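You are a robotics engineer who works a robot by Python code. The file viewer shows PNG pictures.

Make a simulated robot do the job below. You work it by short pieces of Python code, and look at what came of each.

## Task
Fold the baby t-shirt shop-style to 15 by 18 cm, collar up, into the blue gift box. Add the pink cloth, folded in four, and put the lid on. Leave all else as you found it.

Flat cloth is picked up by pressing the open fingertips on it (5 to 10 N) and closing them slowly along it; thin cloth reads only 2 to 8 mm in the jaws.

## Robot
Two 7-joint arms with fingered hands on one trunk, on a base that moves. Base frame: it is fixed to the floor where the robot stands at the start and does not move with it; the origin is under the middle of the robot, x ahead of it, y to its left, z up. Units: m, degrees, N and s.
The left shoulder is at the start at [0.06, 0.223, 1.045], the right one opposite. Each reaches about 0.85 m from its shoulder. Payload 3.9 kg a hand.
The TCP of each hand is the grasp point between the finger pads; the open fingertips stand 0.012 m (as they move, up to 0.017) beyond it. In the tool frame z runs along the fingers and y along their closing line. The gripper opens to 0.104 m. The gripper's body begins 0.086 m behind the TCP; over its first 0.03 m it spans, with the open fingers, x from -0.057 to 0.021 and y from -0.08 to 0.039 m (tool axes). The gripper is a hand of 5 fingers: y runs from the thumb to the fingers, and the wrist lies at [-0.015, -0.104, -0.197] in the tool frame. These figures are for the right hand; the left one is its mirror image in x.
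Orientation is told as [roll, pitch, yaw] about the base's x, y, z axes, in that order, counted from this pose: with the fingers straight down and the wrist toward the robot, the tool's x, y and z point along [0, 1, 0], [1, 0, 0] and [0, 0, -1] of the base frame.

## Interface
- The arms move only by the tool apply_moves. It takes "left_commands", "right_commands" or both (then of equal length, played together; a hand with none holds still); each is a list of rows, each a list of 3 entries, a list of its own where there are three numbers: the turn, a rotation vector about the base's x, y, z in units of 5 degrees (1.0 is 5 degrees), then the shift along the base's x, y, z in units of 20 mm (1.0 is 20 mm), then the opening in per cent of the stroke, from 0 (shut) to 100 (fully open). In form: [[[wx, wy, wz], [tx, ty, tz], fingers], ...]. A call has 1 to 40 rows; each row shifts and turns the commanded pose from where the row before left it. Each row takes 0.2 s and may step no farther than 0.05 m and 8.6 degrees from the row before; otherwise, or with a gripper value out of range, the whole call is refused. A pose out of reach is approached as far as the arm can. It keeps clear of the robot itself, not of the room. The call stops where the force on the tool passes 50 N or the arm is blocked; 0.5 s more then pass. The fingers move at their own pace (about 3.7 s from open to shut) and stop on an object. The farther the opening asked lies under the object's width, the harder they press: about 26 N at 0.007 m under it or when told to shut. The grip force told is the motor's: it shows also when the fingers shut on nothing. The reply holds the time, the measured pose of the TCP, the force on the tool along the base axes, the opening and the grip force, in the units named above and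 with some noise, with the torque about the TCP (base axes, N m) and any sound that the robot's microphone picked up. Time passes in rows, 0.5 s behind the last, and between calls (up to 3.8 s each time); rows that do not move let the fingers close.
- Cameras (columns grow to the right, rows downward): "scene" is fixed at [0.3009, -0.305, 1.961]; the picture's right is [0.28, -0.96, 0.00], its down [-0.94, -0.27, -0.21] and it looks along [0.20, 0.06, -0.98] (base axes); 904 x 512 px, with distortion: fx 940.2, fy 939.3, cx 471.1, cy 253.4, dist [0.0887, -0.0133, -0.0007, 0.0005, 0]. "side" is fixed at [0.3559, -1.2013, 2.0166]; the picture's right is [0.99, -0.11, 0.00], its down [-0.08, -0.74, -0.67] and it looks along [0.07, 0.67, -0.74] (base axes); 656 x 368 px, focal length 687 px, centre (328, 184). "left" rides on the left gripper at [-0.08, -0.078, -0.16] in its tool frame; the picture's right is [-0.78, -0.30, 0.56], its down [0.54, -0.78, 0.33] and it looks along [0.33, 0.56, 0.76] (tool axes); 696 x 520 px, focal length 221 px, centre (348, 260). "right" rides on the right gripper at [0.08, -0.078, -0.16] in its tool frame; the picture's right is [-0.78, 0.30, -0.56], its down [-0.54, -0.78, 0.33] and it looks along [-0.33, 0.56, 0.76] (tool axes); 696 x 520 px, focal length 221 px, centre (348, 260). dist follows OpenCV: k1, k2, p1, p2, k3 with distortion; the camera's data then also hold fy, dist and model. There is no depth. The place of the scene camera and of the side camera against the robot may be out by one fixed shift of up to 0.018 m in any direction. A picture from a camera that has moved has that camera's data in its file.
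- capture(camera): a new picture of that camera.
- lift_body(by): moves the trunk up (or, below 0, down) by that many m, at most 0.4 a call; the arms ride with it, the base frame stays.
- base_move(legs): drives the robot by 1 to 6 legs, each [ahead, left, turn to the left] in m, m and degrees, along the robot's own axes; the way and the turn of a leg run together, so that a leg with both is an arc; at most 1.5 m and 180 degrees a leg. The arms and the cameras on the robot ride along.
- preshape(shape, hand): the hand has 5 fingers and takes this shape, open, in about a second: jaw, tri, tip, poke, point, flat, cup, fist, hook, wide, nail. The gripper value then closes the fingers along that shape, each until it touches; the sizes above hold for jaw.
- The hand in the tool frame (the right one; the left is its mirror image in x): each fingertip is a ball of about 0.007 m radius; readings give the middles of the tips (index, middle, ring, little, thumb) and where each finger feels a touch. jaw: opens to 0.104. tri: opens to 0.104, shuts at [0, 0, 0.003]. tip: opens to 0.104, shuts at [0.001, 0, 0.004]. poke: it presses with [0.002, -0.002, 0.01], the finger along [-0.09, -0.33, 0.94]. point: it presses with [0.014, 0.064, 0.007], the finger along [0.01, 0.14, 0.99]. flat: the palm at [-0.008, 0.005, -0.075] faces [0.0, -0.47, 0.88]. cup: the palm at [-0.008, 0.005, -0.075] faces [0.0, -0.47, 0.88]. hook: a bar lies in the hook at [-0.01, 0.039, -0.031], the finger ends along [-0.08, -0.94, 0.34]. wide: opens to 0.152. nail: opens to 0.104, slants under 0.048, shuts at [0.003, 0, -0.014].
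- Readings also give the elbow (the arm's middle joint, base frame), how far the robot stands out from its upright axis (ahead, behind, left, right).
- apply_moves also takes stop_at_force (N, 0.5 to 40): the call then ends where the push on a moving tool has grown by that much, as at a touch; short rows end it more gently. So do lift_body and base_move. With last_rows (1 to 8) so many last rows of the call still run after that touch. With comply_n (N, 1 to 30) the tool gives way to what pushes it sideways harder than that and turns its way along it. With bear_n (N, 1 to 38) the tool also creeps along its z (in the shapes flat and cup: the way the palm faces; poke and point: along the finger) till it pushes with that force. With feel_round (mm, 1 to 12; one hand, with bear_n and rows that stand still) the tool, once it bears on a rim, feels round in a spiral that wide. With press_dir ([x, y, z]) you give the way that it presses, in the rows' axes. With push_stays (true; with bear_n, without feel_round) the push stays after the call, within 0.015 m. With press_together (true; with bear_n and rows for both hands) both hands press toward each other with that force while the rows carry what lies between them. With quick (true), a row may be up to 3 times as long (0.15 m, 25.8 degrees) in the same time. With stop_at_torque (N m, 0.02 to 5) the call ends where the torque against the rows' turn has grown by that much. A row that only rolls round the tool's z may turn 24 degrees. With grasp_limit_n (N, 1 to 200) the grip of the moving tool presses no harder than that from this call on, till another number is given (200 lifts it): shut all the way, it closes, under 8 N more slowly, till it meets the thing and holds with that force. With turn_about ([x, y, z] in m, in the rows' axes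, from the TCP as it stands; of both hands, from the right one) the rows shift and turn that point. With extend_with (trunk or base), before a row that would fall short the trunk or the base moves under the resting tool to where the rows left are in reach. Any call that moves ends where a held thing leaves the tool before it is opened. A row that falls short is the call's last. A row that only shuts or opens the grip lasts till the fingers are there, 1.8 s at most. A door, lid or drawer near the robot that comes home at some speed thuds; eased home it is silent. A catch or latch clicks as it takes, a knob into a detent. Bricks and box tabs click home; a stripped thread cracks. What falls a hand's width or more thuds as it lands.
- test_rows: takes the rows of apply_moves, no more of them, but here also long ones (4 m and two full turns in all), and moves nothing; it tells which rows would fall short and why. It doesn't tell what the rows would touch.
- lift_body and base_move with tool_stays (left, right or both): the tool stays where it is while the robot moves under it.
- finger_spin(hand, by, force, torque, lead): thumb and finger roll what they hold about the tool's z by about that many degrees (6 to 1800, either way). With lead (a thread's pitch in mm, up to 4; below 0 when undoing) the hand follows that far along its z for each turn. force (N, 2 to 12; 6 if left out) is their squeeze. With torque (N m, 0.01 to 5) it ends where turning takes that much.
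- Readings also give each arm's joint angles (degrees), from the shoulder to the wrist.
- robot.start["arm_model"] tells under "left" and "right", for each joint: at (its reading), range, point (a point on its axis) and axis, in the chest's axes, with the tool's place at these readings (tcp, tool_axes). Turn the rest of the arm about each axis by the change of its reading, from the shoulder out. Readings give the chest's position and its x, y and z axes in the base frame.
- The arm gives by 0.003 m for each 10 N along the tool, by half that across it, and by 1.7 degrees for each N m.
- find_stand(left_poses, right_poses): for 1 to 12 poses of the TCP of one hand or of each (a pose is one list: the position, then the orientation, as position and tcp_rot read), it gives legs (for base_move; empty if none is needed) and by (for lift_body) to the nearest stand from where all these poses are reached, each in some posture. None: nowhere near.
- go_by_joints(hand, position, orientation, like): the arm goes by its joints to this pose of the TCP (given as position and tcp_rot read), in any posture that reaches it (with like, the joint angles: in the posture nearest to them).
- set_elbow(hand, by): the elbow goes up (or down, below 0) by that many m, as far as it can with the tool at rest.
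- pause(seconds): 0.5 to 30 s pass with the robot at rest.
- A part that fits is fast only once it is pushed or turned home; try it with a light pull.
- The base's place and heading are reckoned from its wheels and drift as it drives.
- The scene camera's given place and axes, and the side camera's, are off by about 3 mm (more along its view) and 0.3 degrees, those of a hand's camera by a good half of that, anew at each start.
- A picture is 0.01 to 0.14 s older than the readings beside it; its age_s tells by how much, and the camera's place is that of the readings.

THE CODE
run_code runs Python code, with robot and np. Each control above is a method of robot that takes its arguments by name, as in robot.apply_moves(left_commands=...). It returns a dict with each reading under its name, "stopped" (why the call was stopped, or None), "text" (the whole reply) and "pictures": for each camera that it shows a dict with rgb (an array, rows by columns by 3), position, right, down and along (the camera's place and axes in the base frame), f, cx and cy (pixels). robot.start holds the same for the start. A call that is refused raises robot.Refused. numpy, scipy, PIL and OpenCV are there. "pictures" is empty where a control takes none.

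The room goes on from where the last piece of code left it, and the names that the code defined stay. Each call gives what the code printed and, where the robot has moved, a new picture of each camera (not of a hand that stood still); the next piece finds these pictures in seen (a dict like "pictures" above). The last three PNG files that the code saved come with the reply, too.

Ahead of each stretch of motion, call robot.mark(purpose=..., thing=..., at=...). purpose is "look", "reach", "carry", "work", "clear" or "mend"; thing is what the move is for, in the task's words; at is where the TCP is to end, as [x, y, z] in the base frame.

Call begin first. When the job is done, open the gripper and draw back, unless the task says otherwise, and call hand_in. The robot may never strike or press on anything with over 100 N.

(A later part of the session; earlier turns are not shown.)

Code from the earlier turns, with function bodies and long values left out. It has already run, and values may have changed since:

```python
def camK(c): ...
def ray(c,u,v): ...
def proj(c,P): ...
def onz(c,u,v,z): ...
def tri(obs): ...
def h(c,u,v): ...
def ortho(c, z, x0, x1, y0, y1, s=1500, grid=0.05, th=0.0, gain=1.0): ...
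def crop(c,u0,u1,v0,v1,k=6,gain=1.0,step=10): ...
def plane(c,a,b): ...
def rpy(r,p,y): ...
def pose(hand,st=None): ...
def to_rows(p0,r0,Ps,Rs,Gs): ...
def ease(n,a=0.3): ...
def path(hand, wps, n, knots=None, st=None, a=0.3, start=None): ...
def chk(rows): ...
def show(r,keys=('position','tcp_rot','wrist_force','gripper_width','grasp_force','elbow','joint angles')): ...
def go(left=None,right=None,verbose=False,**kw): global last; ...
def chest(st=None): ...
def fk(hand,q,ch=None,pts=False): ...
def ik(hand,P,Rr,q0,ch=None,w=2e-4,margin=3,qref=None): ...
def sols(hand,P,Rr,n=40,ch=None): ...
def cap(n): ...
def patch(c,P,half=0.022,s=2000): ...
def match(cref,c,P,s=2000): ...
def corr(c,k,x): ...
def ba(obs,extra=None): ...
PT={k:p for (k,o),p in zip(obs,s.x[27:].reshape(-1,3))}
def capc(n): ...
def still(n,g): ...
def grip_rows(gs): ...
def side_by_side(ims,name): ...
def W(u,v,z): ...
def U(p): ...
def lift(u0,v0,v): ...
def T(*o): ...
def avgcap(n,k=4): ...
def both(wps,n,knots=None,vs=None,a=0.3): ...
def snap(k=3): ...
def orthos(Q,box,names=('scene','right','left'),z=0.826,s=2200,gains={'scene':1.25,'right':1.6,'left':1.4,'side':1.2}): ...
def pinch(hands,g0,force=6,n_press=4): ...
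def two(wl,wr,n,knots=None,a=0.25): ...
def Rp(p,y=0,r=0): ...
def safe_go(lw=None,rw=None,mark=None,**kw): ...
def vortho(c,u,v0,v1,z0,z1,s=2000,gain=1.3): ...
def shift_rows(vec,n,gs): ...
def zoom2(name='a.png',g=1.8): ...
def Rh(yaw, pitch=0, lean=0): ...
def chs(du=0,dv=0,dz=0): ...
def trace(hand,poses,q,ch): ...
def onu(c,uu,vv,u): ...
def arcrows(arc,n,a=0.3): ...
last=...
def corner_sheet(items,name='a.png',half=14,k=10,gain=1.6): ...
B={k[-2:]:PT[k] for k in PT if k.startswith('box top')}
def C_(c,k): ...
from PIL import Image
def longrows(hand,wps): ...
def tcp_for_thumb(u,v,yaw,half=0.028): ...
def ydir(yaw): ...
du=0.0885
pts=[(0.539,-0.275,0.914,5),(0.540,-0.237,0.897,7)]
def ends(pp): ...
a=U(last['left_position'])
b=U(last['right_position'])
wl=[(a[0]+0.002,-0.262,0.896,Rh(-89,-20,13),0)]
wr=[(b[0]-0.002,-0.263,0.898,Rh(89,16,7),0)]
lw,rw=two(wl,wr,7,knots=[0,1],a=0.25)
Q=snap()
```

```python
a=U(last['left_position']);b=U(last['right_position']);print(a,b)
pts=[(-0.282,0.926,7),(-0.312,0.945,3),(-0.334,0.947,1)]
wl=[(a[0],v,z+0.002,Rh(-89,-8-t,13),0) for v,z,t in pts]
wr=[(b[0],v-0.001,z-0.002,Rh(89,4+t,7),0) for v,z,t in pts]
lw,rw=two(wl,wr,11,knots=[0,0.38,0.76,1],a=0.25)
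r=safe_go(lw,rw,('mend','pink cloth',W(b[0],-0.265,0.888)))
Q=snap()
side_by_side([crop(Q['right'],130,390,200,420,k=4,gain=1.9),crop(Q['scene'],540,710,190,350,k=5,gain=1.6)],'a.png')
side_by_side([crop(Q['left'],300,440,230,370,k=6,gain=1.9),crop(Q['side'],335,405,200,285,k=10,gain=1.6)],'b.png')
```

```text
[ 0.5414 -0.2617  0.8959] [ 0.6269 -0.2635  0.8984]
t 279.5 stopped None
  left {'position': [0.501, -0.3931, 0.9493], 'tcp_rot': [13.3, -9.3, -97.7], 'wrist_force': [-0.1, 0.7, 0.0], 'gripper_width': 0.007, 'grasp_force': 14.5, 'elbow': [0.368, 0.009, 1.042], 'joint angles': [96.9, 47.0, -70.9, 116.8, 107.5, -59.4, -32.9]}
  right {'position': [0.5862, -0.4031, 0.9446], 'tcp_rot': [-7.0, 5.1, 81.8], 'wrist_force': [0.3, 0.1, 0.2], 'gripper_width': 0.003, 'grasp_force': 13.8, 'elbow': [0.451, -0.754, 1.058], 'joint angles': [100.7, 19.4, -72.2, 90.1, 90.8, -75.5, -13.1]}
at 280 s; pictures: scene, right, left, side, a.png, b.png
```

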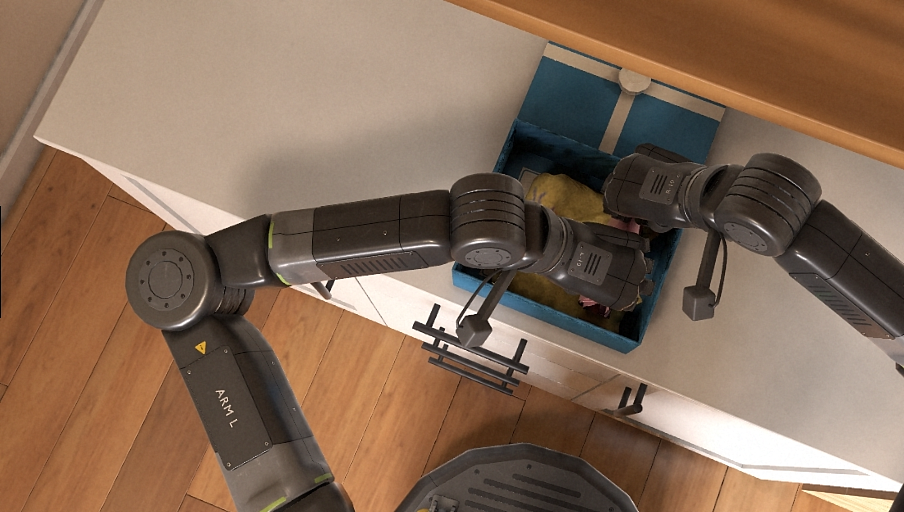

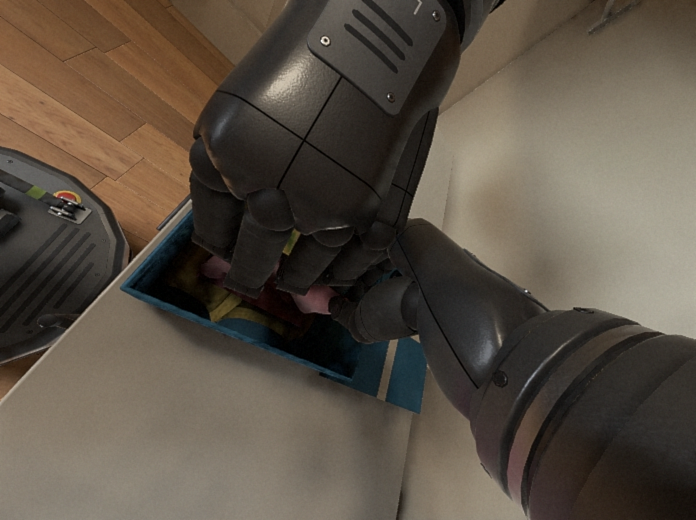

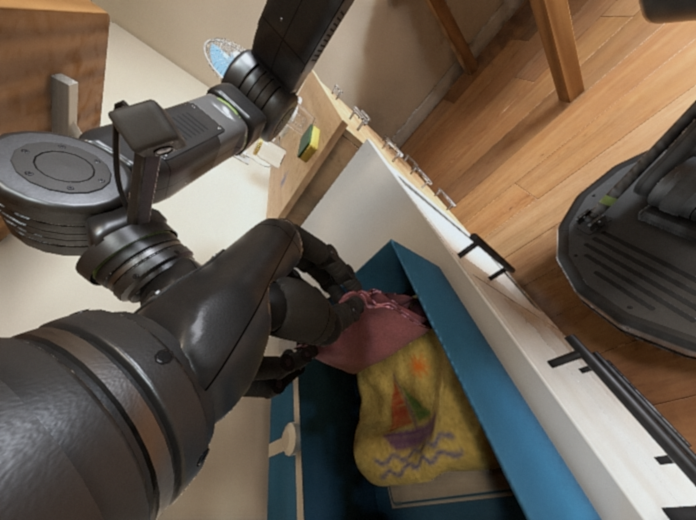

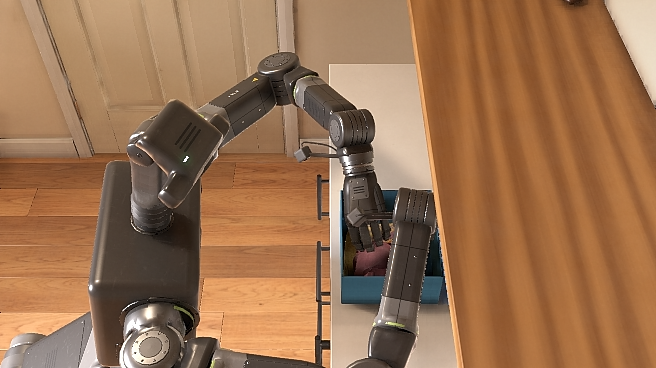

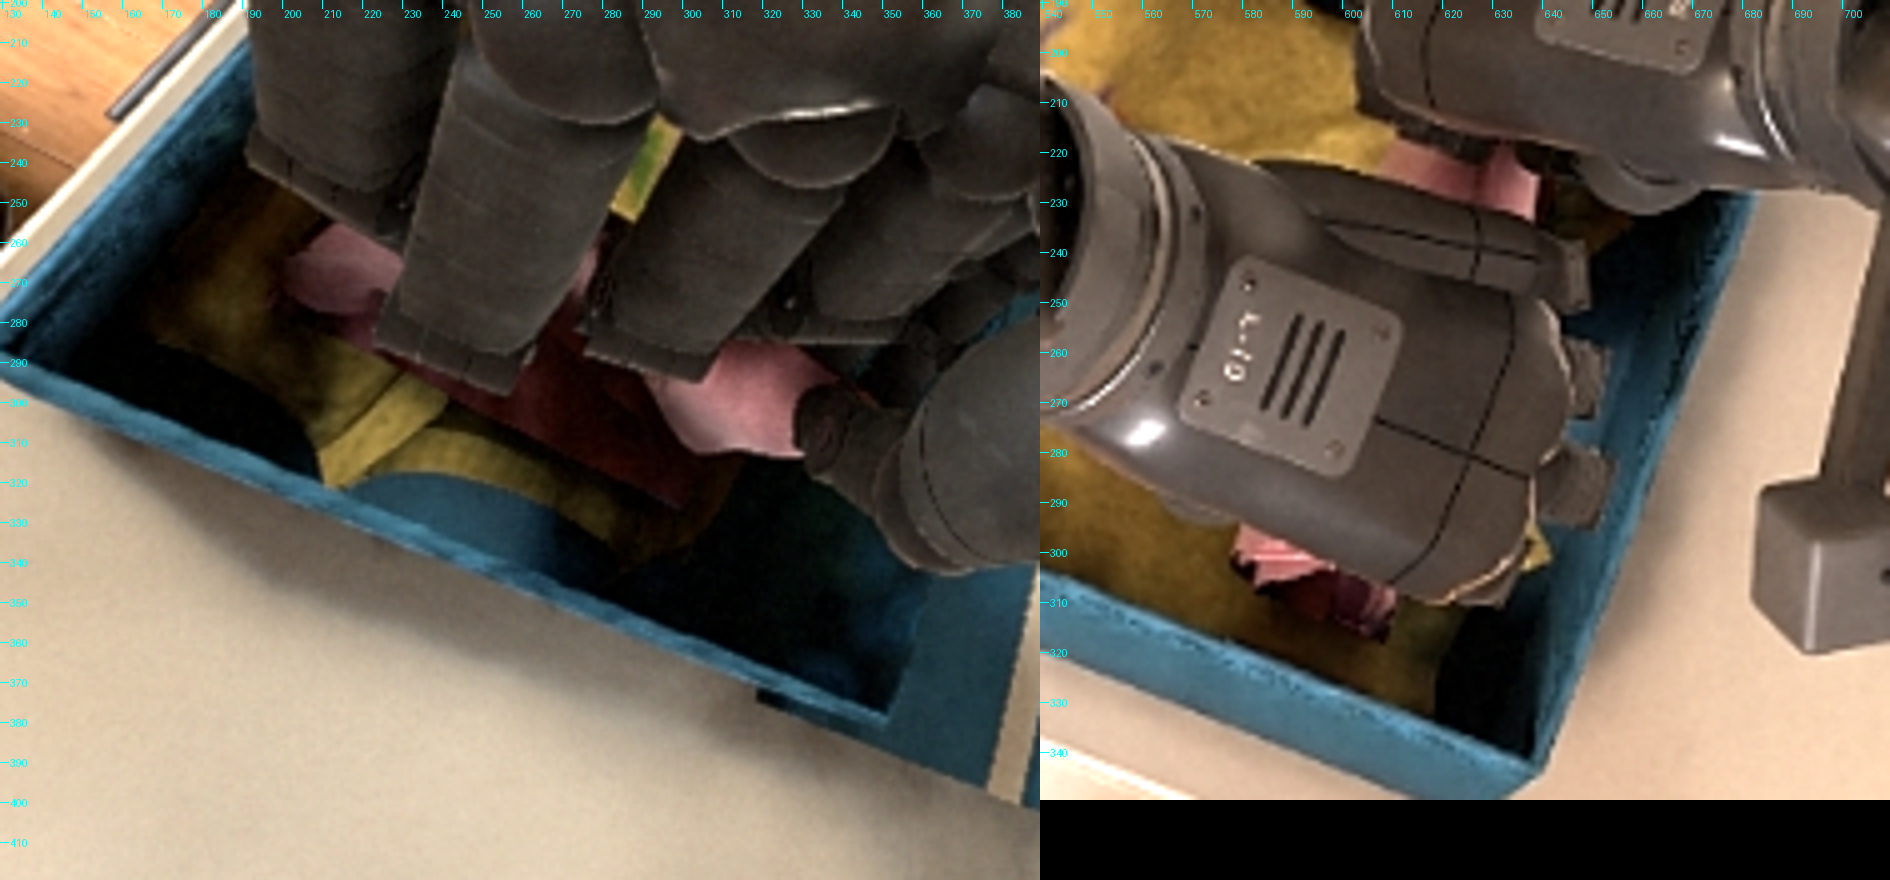

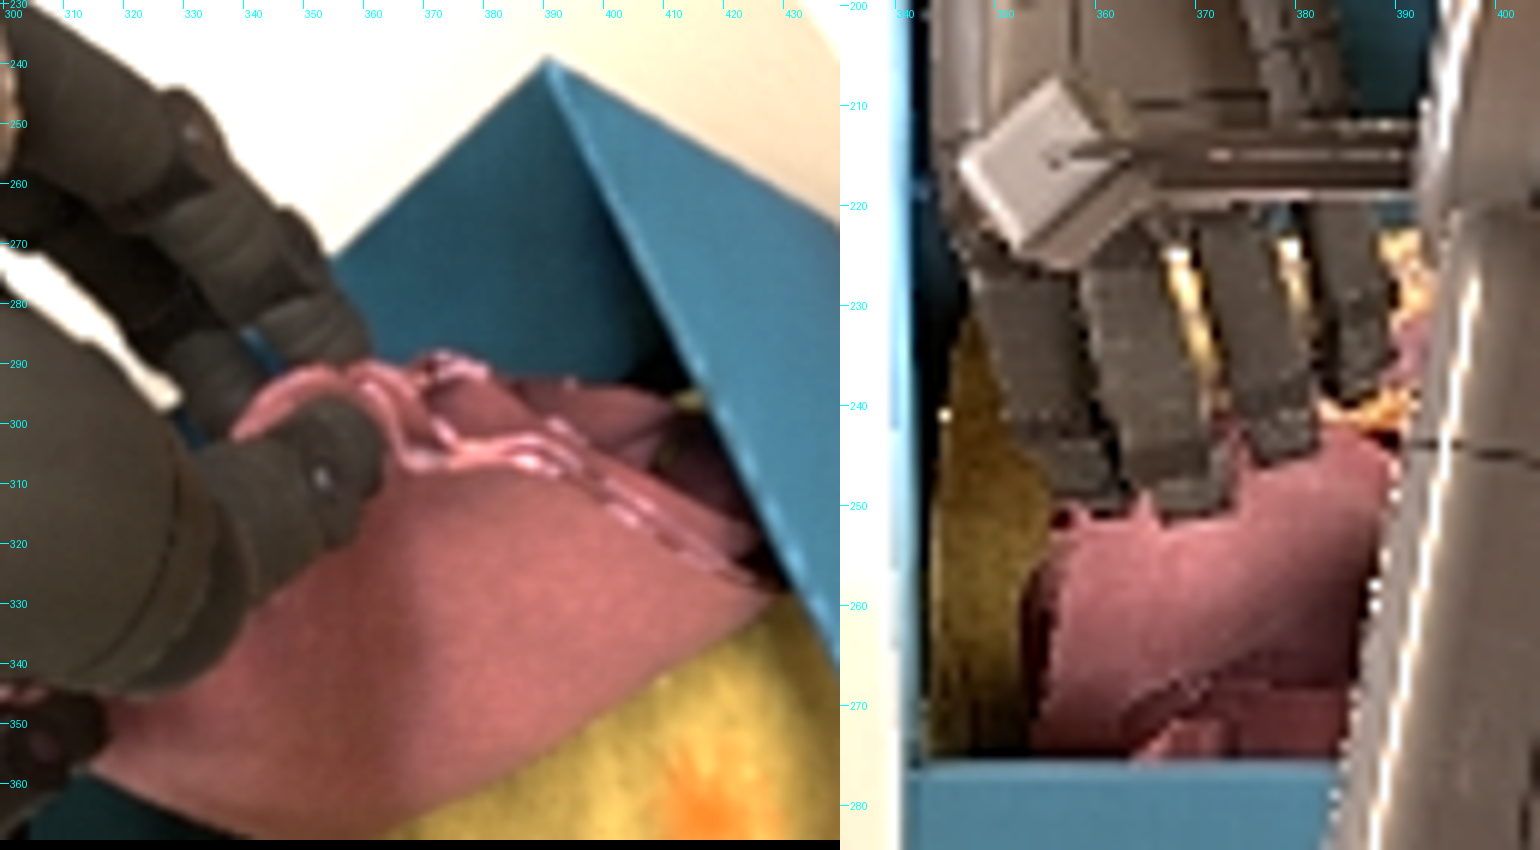

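```python
a=U(last['left_position']);b=U(last['right_position']);print(a,b)
pts=[(-0.332,0.935,1),(-0.298,0.909,4),(-0.258,0.889,8)]
wl=[(a[0],v,z,Rh(-89,-8-t,13),0) for v,z,t in pts]
wr=[(b[0],v-0.001,z+(0.001 if t>4 else -0.003),Rh(89,4+t,7),0) for v,z,t in pts]
lw,rw=two(wl,wr,12,knots=[0,0.17,0.58,1],a=0.25)
r=safe_go(lw,rw,('carry','pink cloth',W(b[0],-0.259,0.89)))
Q=snap()
side_by_side([crop(Q['right'],90,390,220,470,k=3,gain=1.9),crop(Q['scene'],520,690,190,350,k=5,gain=1.6)],'a.png')
side_by_side([crop(Q['left'],300,420,230,350,k=7,gain=1.9),crop(Q['side'],335,405,200,285,k=10,gain=1.6)],'b.png')
```

```text
[ 0.5417 -0.3348  0.9493] [ 0.6275 -0.3352  0.9446]
t 282.7 stopped None
  left {'position': [0.509, -0.3167, 0.8888], 'tcp_rot': [13.4, -15.6, -98.7], 'wrist_force': [-0.1, 0.3, 0.4], 'gripper_width': 0.007, 'grasp_force': 14.5, 'elbow': [0.299, 0.059, 1.0], 'joint angles': [81.1, 60.8, -66.6, 115.2, 117.7, -56.0, -57.5]}
  right {'position': [0.5947, -0.3267, 0.89], 'tcp_rot': [-7.1, 11.3, 81.3], 'wrist_force': [0.4, -0.1, 0.0], 'gripper_width': 0.003, 'grasp_force': 14.3, 'elbow': [0.463, -0.667, 1.051], 'joint angles': [99.5, 4.1, -78.9, 76.2, 85.2, -74.2, -12.0]}
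at 283 s; pictures: scene, right, left, side, a.png, b.png
```

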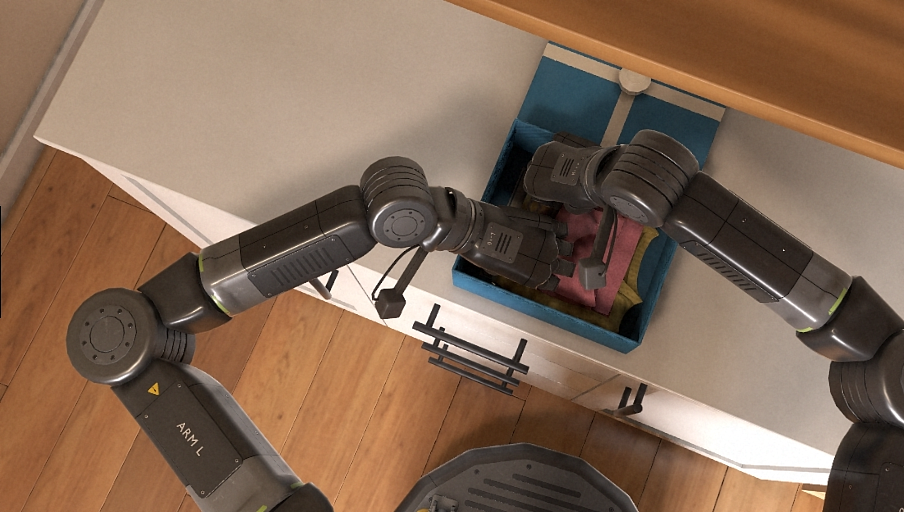

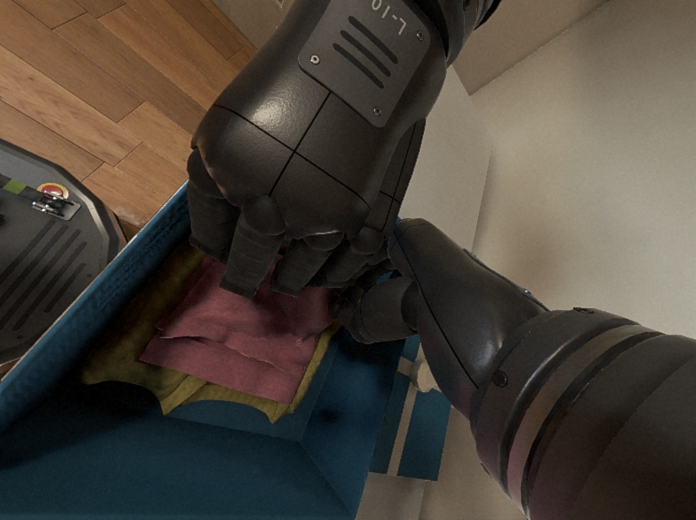

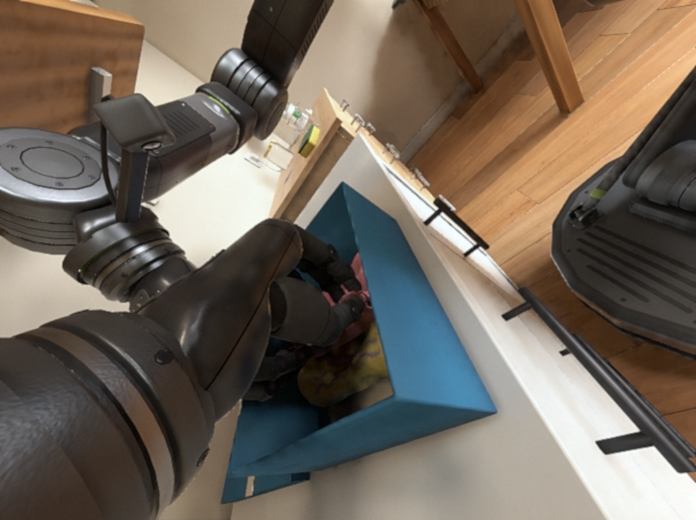

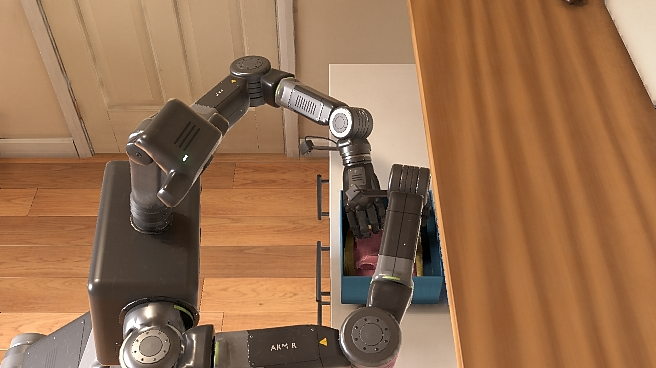

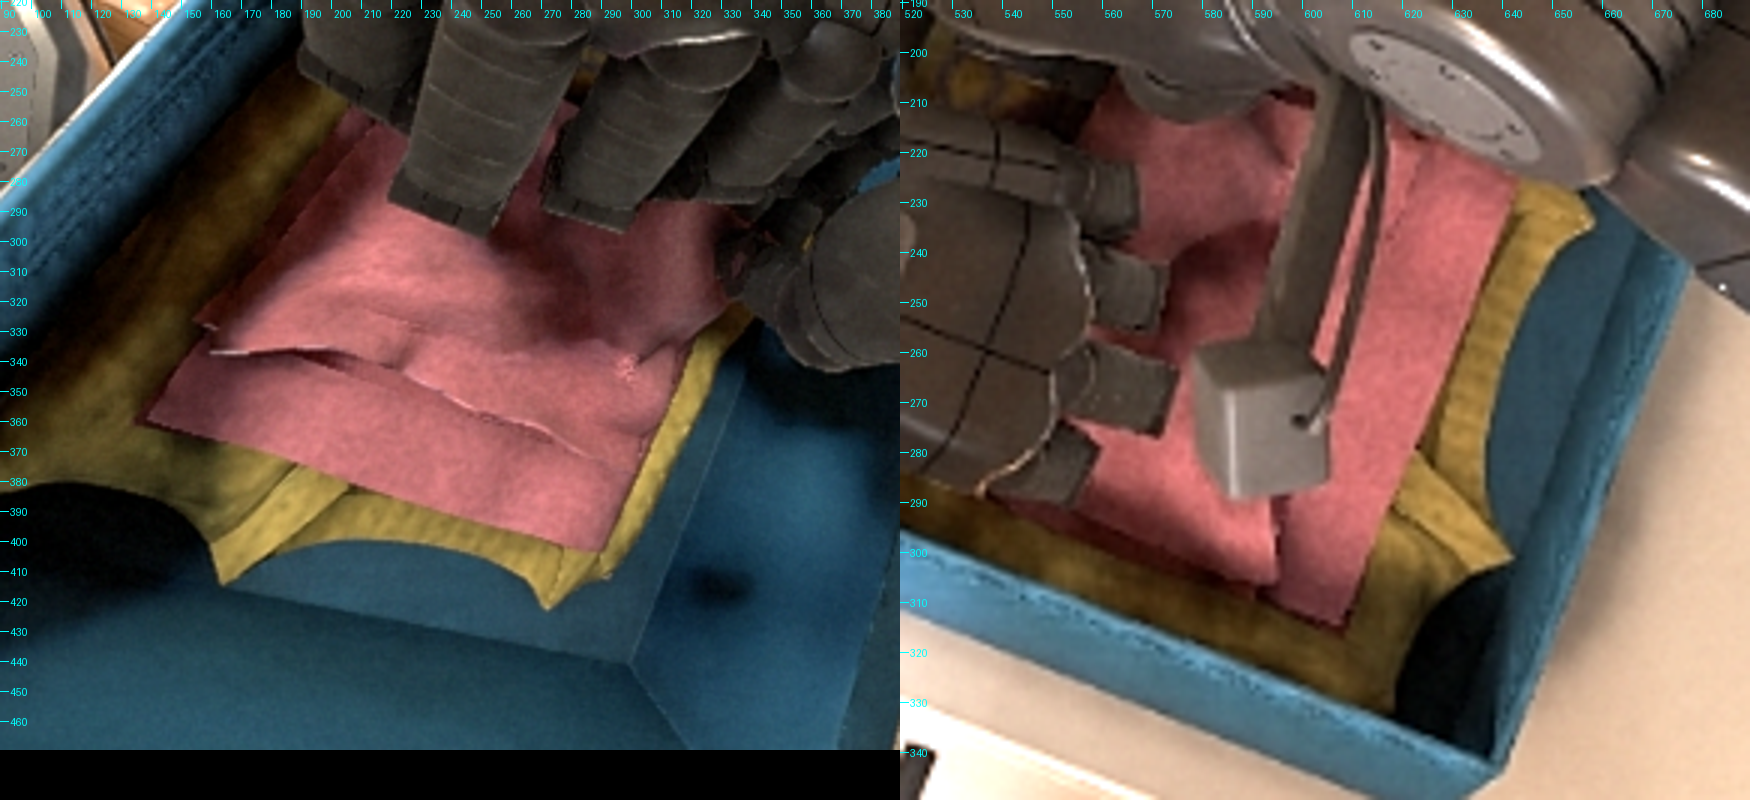

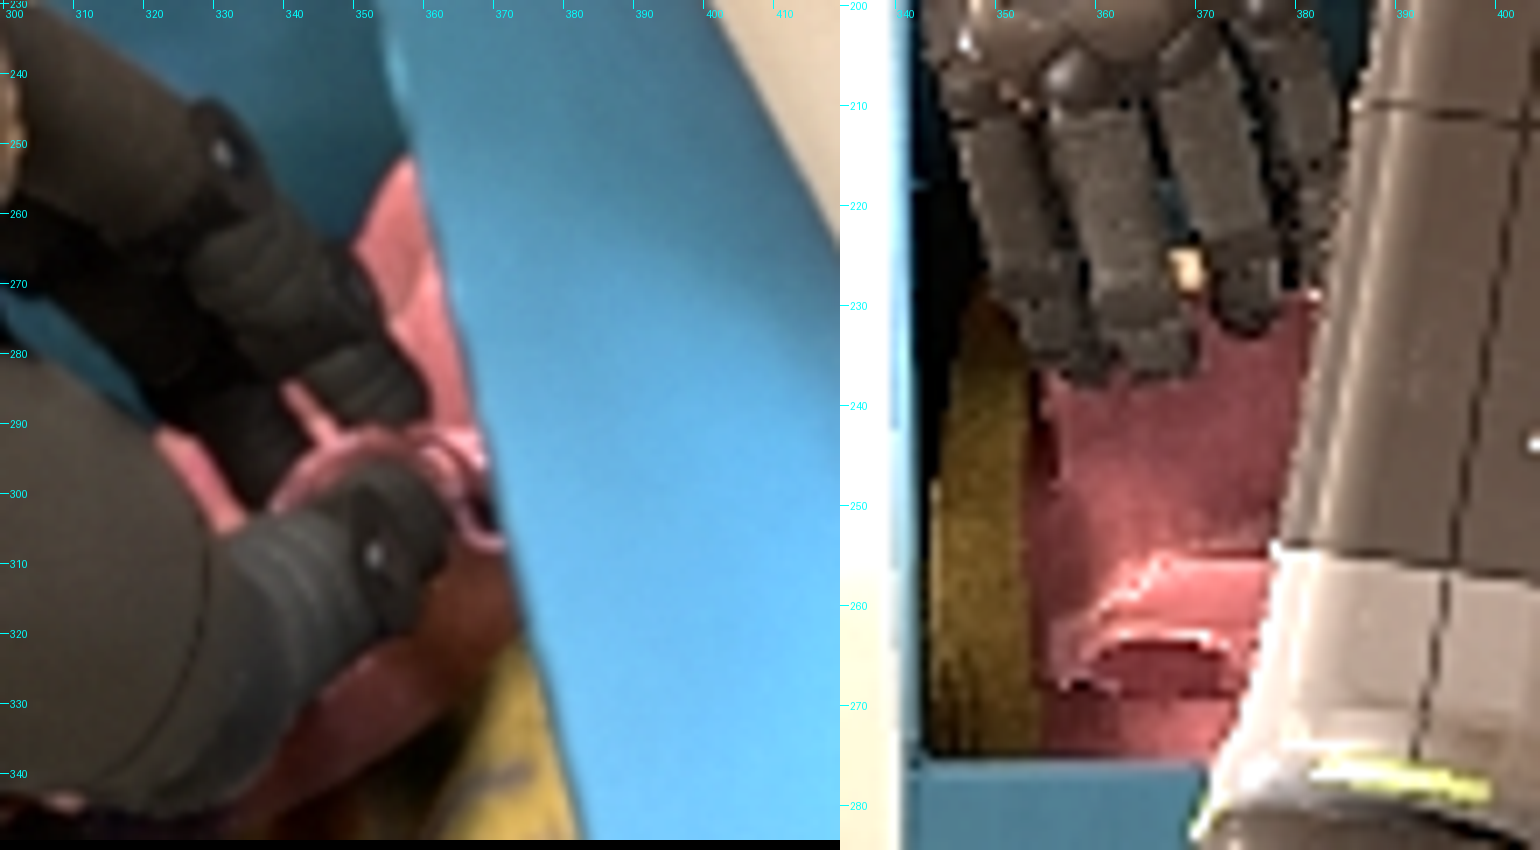

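```python
a=U(last['left_position']);b=U(last['right_position']);print(a,b)
wl=[(a[0],-0.250,0.888,Rh(-89,-16,13),0),(a[0],-0.247,0.892,Rh(-89,-15,13),24),(a[0],-0.243,0.915,Rh(-88,-13,13),30),(a[0]-0.004,-0.225,0.955,Rh(-82,-9,11),32)]
wr=[(b[0],-0.251,0.890,Rh(89,12,7),0),(b[0],-0.249,0.894,Rh(89,10,7),24),(b[0],-0.250,0.917,Rh(89,7,6),30),(b[0],-0.275,0.957,Rh(88,2,4),32)]
lw,rw=two(wl,wr,16,knots=[0,0.16,0.48,0.72,1],a=0.15)
r=safe_go(lw,rw,('clear','pink cloth',W(b[0],-0.275,0.957)))
Q=snap()
side_by_side([crop(Q['right'],130,400,220,440,k=4,gain=1.9),crop(Q['left'],300,480,220,440,k=4,gain=1.9)],'a.png')
```

```text
[ 0.5411 -0.258   0.8888] [ 0.6274 -0.2584  0.89  ]
t 286.3 stopped None
  left {'position': [0.5099, -0.2828, 0.9548], 'tcp_rot': [11.4, -10.6, -90.5], 'wrist_force': [-0.3, 0.3, 0.2], 'gripper_width': 0.0332, 'grasp_force': 0.0, 'elbow': [0.29, 0.068, 1.037], 'joint angles': [92.7, 63.8, -65.4, 115.8, 117.2, -63.9, -43.4]}
  right {'position': [0.5923, -0.3432, 0.9568], 'tcp_rot': [-4.1, 2.3, 81.2], 'wrist_force': [0.2, 0.5, -0.1], 'gripper_width': 0.0327, 'grasp_force': 0.0, 'elbow': [0.461, -0.704, 1.064], 'joint angles': [101.4, 10.4, -71.5, 80.4, 91.3, -73.8, -12.3]}
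at 286 s; pictures: scene, right, left, side, a.png
```

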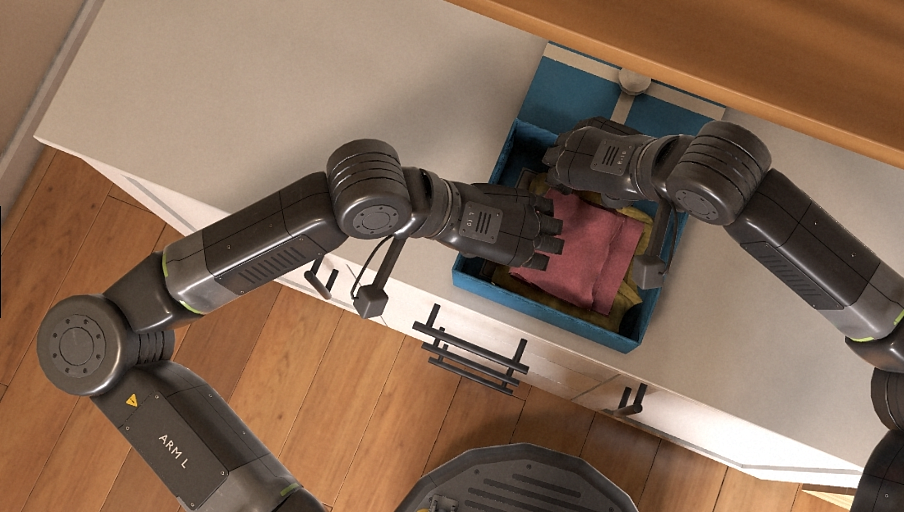

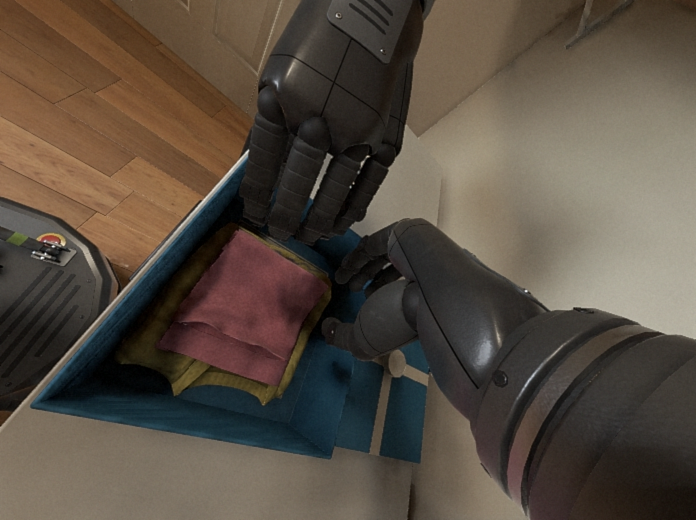

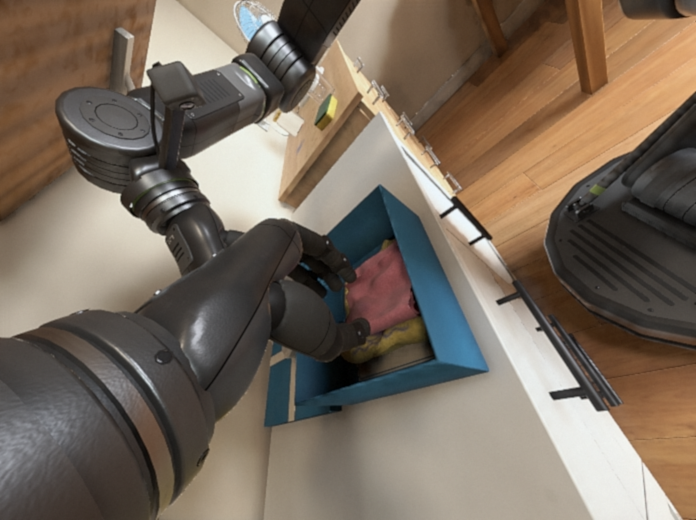

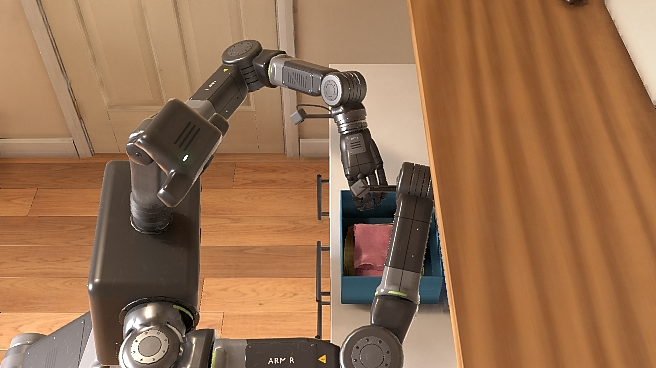

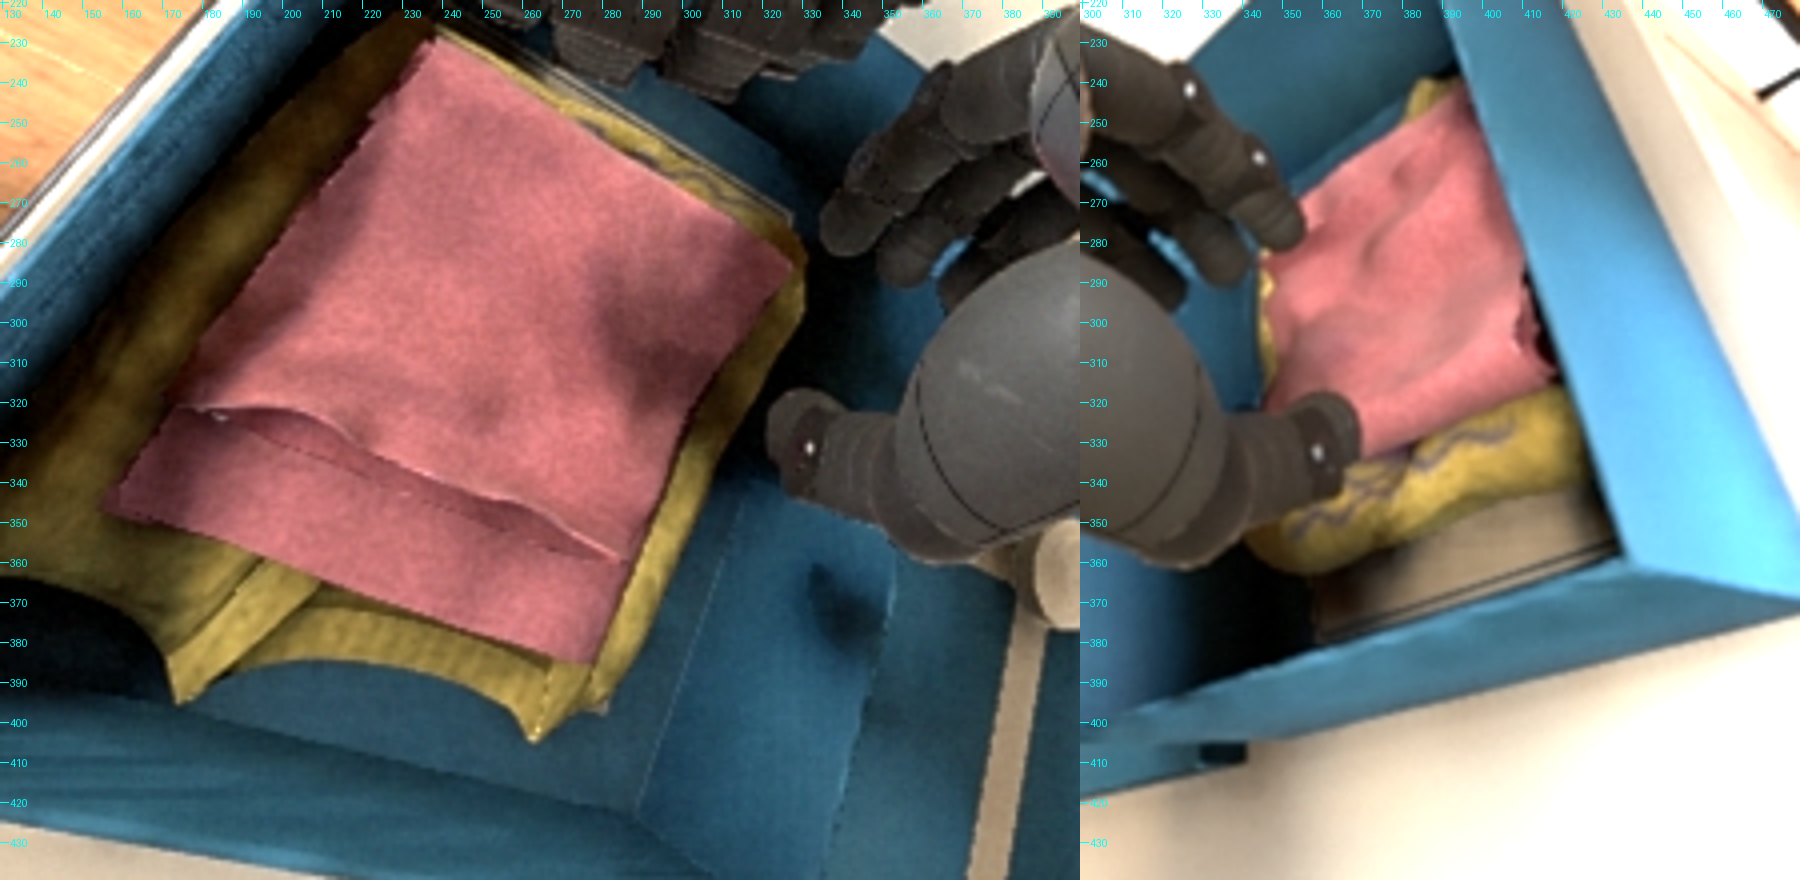

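```python
print('pink fold near',T(('right',237,229),('left',417,314)),T(('right',237,229),('scene',510,271)))
print('pink low near',T(('right',155,347),('scene',608,316)))
print('pink fold far',T(('right',327,286),('left',350,335)))
for k,v in PT.items(): print(k,np.round(U(np.array(v)),4) if np.size(v)==3 else v)
print(B)
Qa=Q
side_by_side([crop(Q['right'],310,450,330,480,k=6,gain=2.0),crop(Q['left'],250,360,320,440,k=7,gain=1.6)],'a.png')
crop(Q['scene'],500,740,30,150,k=7,gain=1.5).save('b.png')
```

```text
pink fold near (array([ 0.5257, -0.2255,  0.8699]), array([0.0017, 0.0017])) (array([ 0.5265, -0.228 ,  0.8757]), array([0.0023, 0.0023]))
pink low near (array([ 0.5264, -0.3528,  0.8564]), array([0.0001, 0.0001]))
pink fold far (array([ 0.6416, -0.2351,  0.8704]), array([0.0084, 0.0084]))
sun [0.7483 0.1801 0.8234]
mast [0.7081 0.1777 0.8239]
boatN [0.6744 0.1339 0.8242]
boatF [0.7392 0.1309 0.824 ]
hemN [ 0.5577 -0.0618  0.8234]
hemF [ 0.8237 -0.0832  0.826 ]
pitN [0.5691 0.1413 0.8224]
slN1 [0.5323 0.1297 0.8243]
slN2 [0.4959 0.2052 0.8243]
pitF [0.8412 0.1206 0.823 ]
slF1 [0.8756 0.1063 0.826 ]
neckN [0.67   0.2816 0.8247]
box top NL [ 0.4998 -0.1751  0.9161]
box top FL [ 0.6932 -0.1736  0.9141]
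box top NR [ 0.5011 -0.3984  0.916 ]
box top FR [ 0.6941 -0.3969  0.9147]
box bot NL [ 0.4982 -0.1745  0.826 ]
box bot NR [ 0.5015 -0.399   0.8237]
knob [ 0.8136 -0.2841  0.864 ]
pink NL [ 0.5186 -0.4636  0.822 ]
lid FL [ 0.9224 -0.1662  0.8421]
lid FR [ 0.9085 -0.3944  0.8519]
{'NL': array([ 0.4772, -0.2297,  0.9161]), 'FL': array([ 0.6695, -0.2498,  0.9141]), 'NR': array([ 0.4535, -0.4518,  0.916 ]), 'FR': array([ 0.6456, -0.4718,  0.9147])}
at 286 s; pictures: a.png, b.png
```

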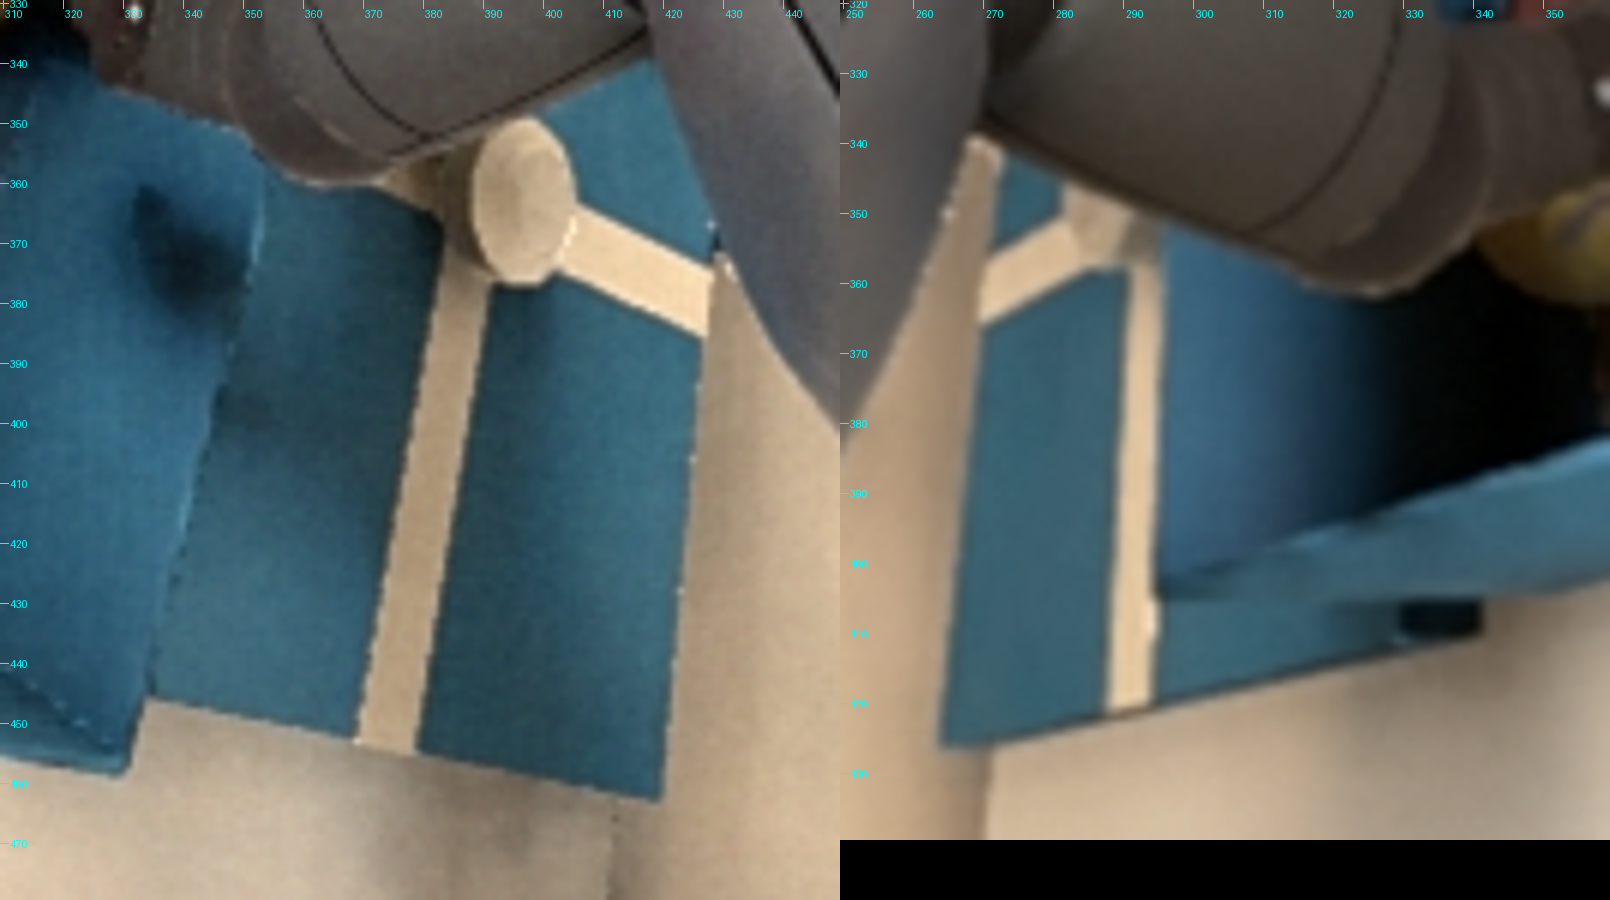

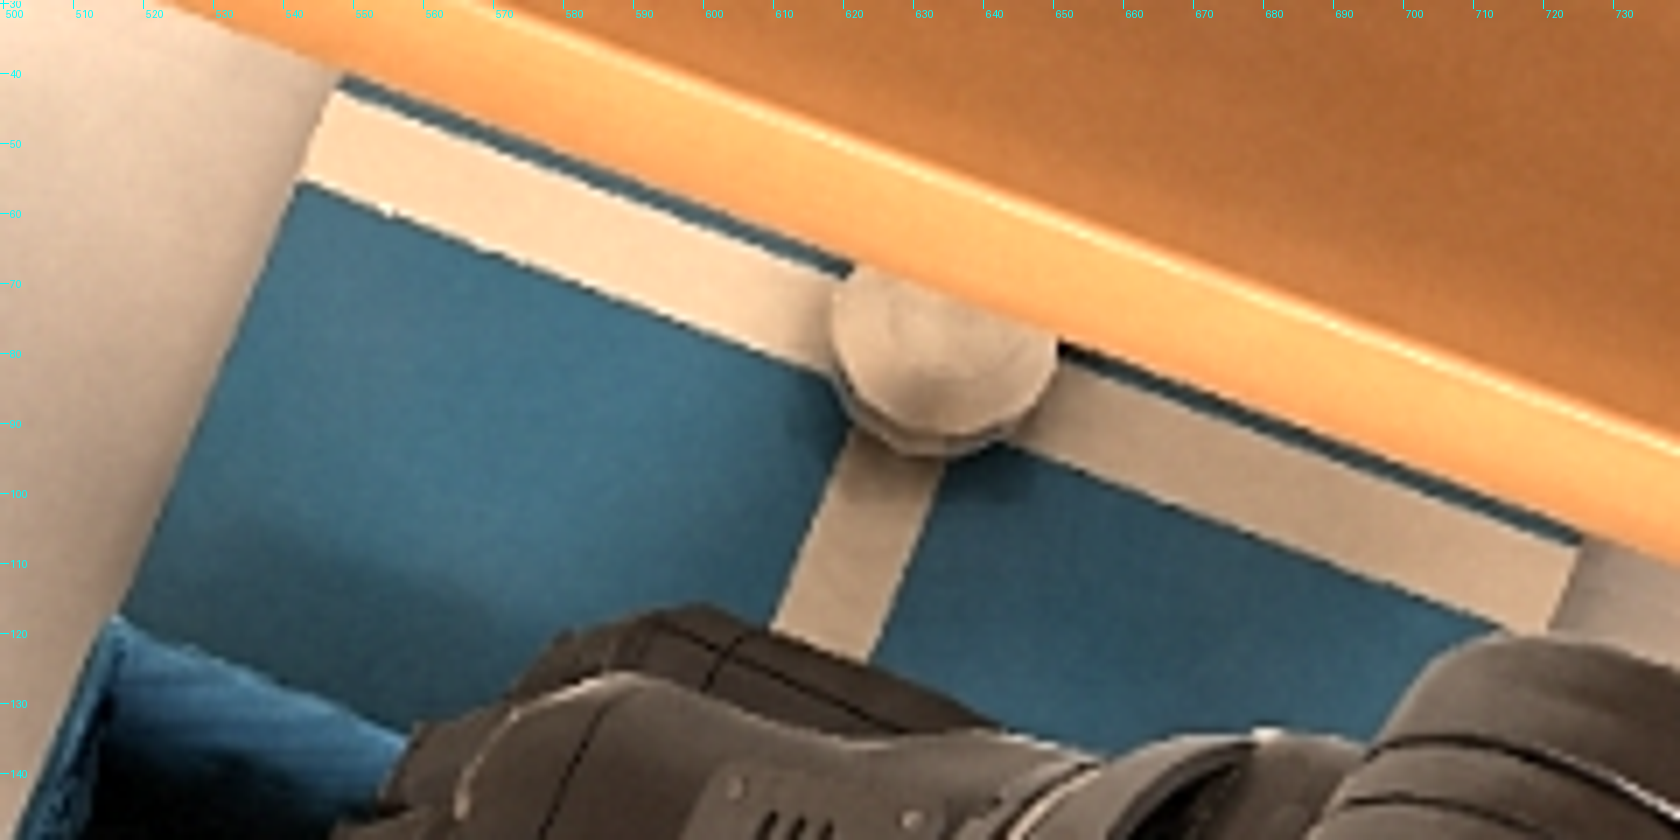

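```python
wl=[(0.56,-0.215,0.965,Rh(-70,-7,8),42),(0.70,-0.245,0.965,Rh(-38,-3,3),58),(0.809,-0.276,0.915,Rh(-20,0,0),60)]
wr=[(0.622,-0.39,0.968,Rh(80,0,3),36),(0.608,-0.50,0.955,Rh(64,-2,1),40),(0.60,-0.535,0.925,Rh(55,-3,0),42)]
lw,rw=two(wl,wr,20,knots=[0,0.28,0.64,1],a=0.22);print(chk(lw),chk(rw))
r=safe_go(lw,rw,('reach','lid',W(0.812,-0.277,0.858)))
Q=snap(5)
Image.fromarray(np.clip(Q['left']['rgb']*1.2,0,255).astype(np.uint8)).resize((1392,1040),Image.LANCZOS).save('l.png')
Image.fromarray(np.clip(Q['right']['rgb']*1.4,0,255).astype(np.uint8)).resize((1392,1040),Image.LANCZOS).save('r.png')
```

```text
(np.float64(0.0309), np.float64(6.75)) (np.float64(0.0264), np.float64(3.24))
t 291.4 stopped None
  left {'position': [0.7729, -0.3644, 0.9157], 'tcp_rot': [0.0, 0.2, -26.3], 'wrist_force': [-0.1, 0.4, 0.1], 'gripper_width': 0.061, 'grasp_force': 0.1, 'elbow': [0.445, -0.123, 1.07], 'joint angles': [103.6, 20.1, -83.3, 61.4, 79.4, -63.0, 16.3]}
  right {'position': [0.5373, -0.5986, 0.9244], 'tcp_rot': [0.1, -3.1, 48.7], 'wrist_force': [0.3, 0.0, 0.1], 'gripper_width': 0.0432, 'grasp_force': 0.1, 'elbow': [0.316, -0.938, 1.024], 'joint angles': [89.7, 59.8, -63.6, 121.6, 85.8, -68.4, 13.4]}
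at 291 s; pictures: scene, right, left, side, l.png, r.png
```

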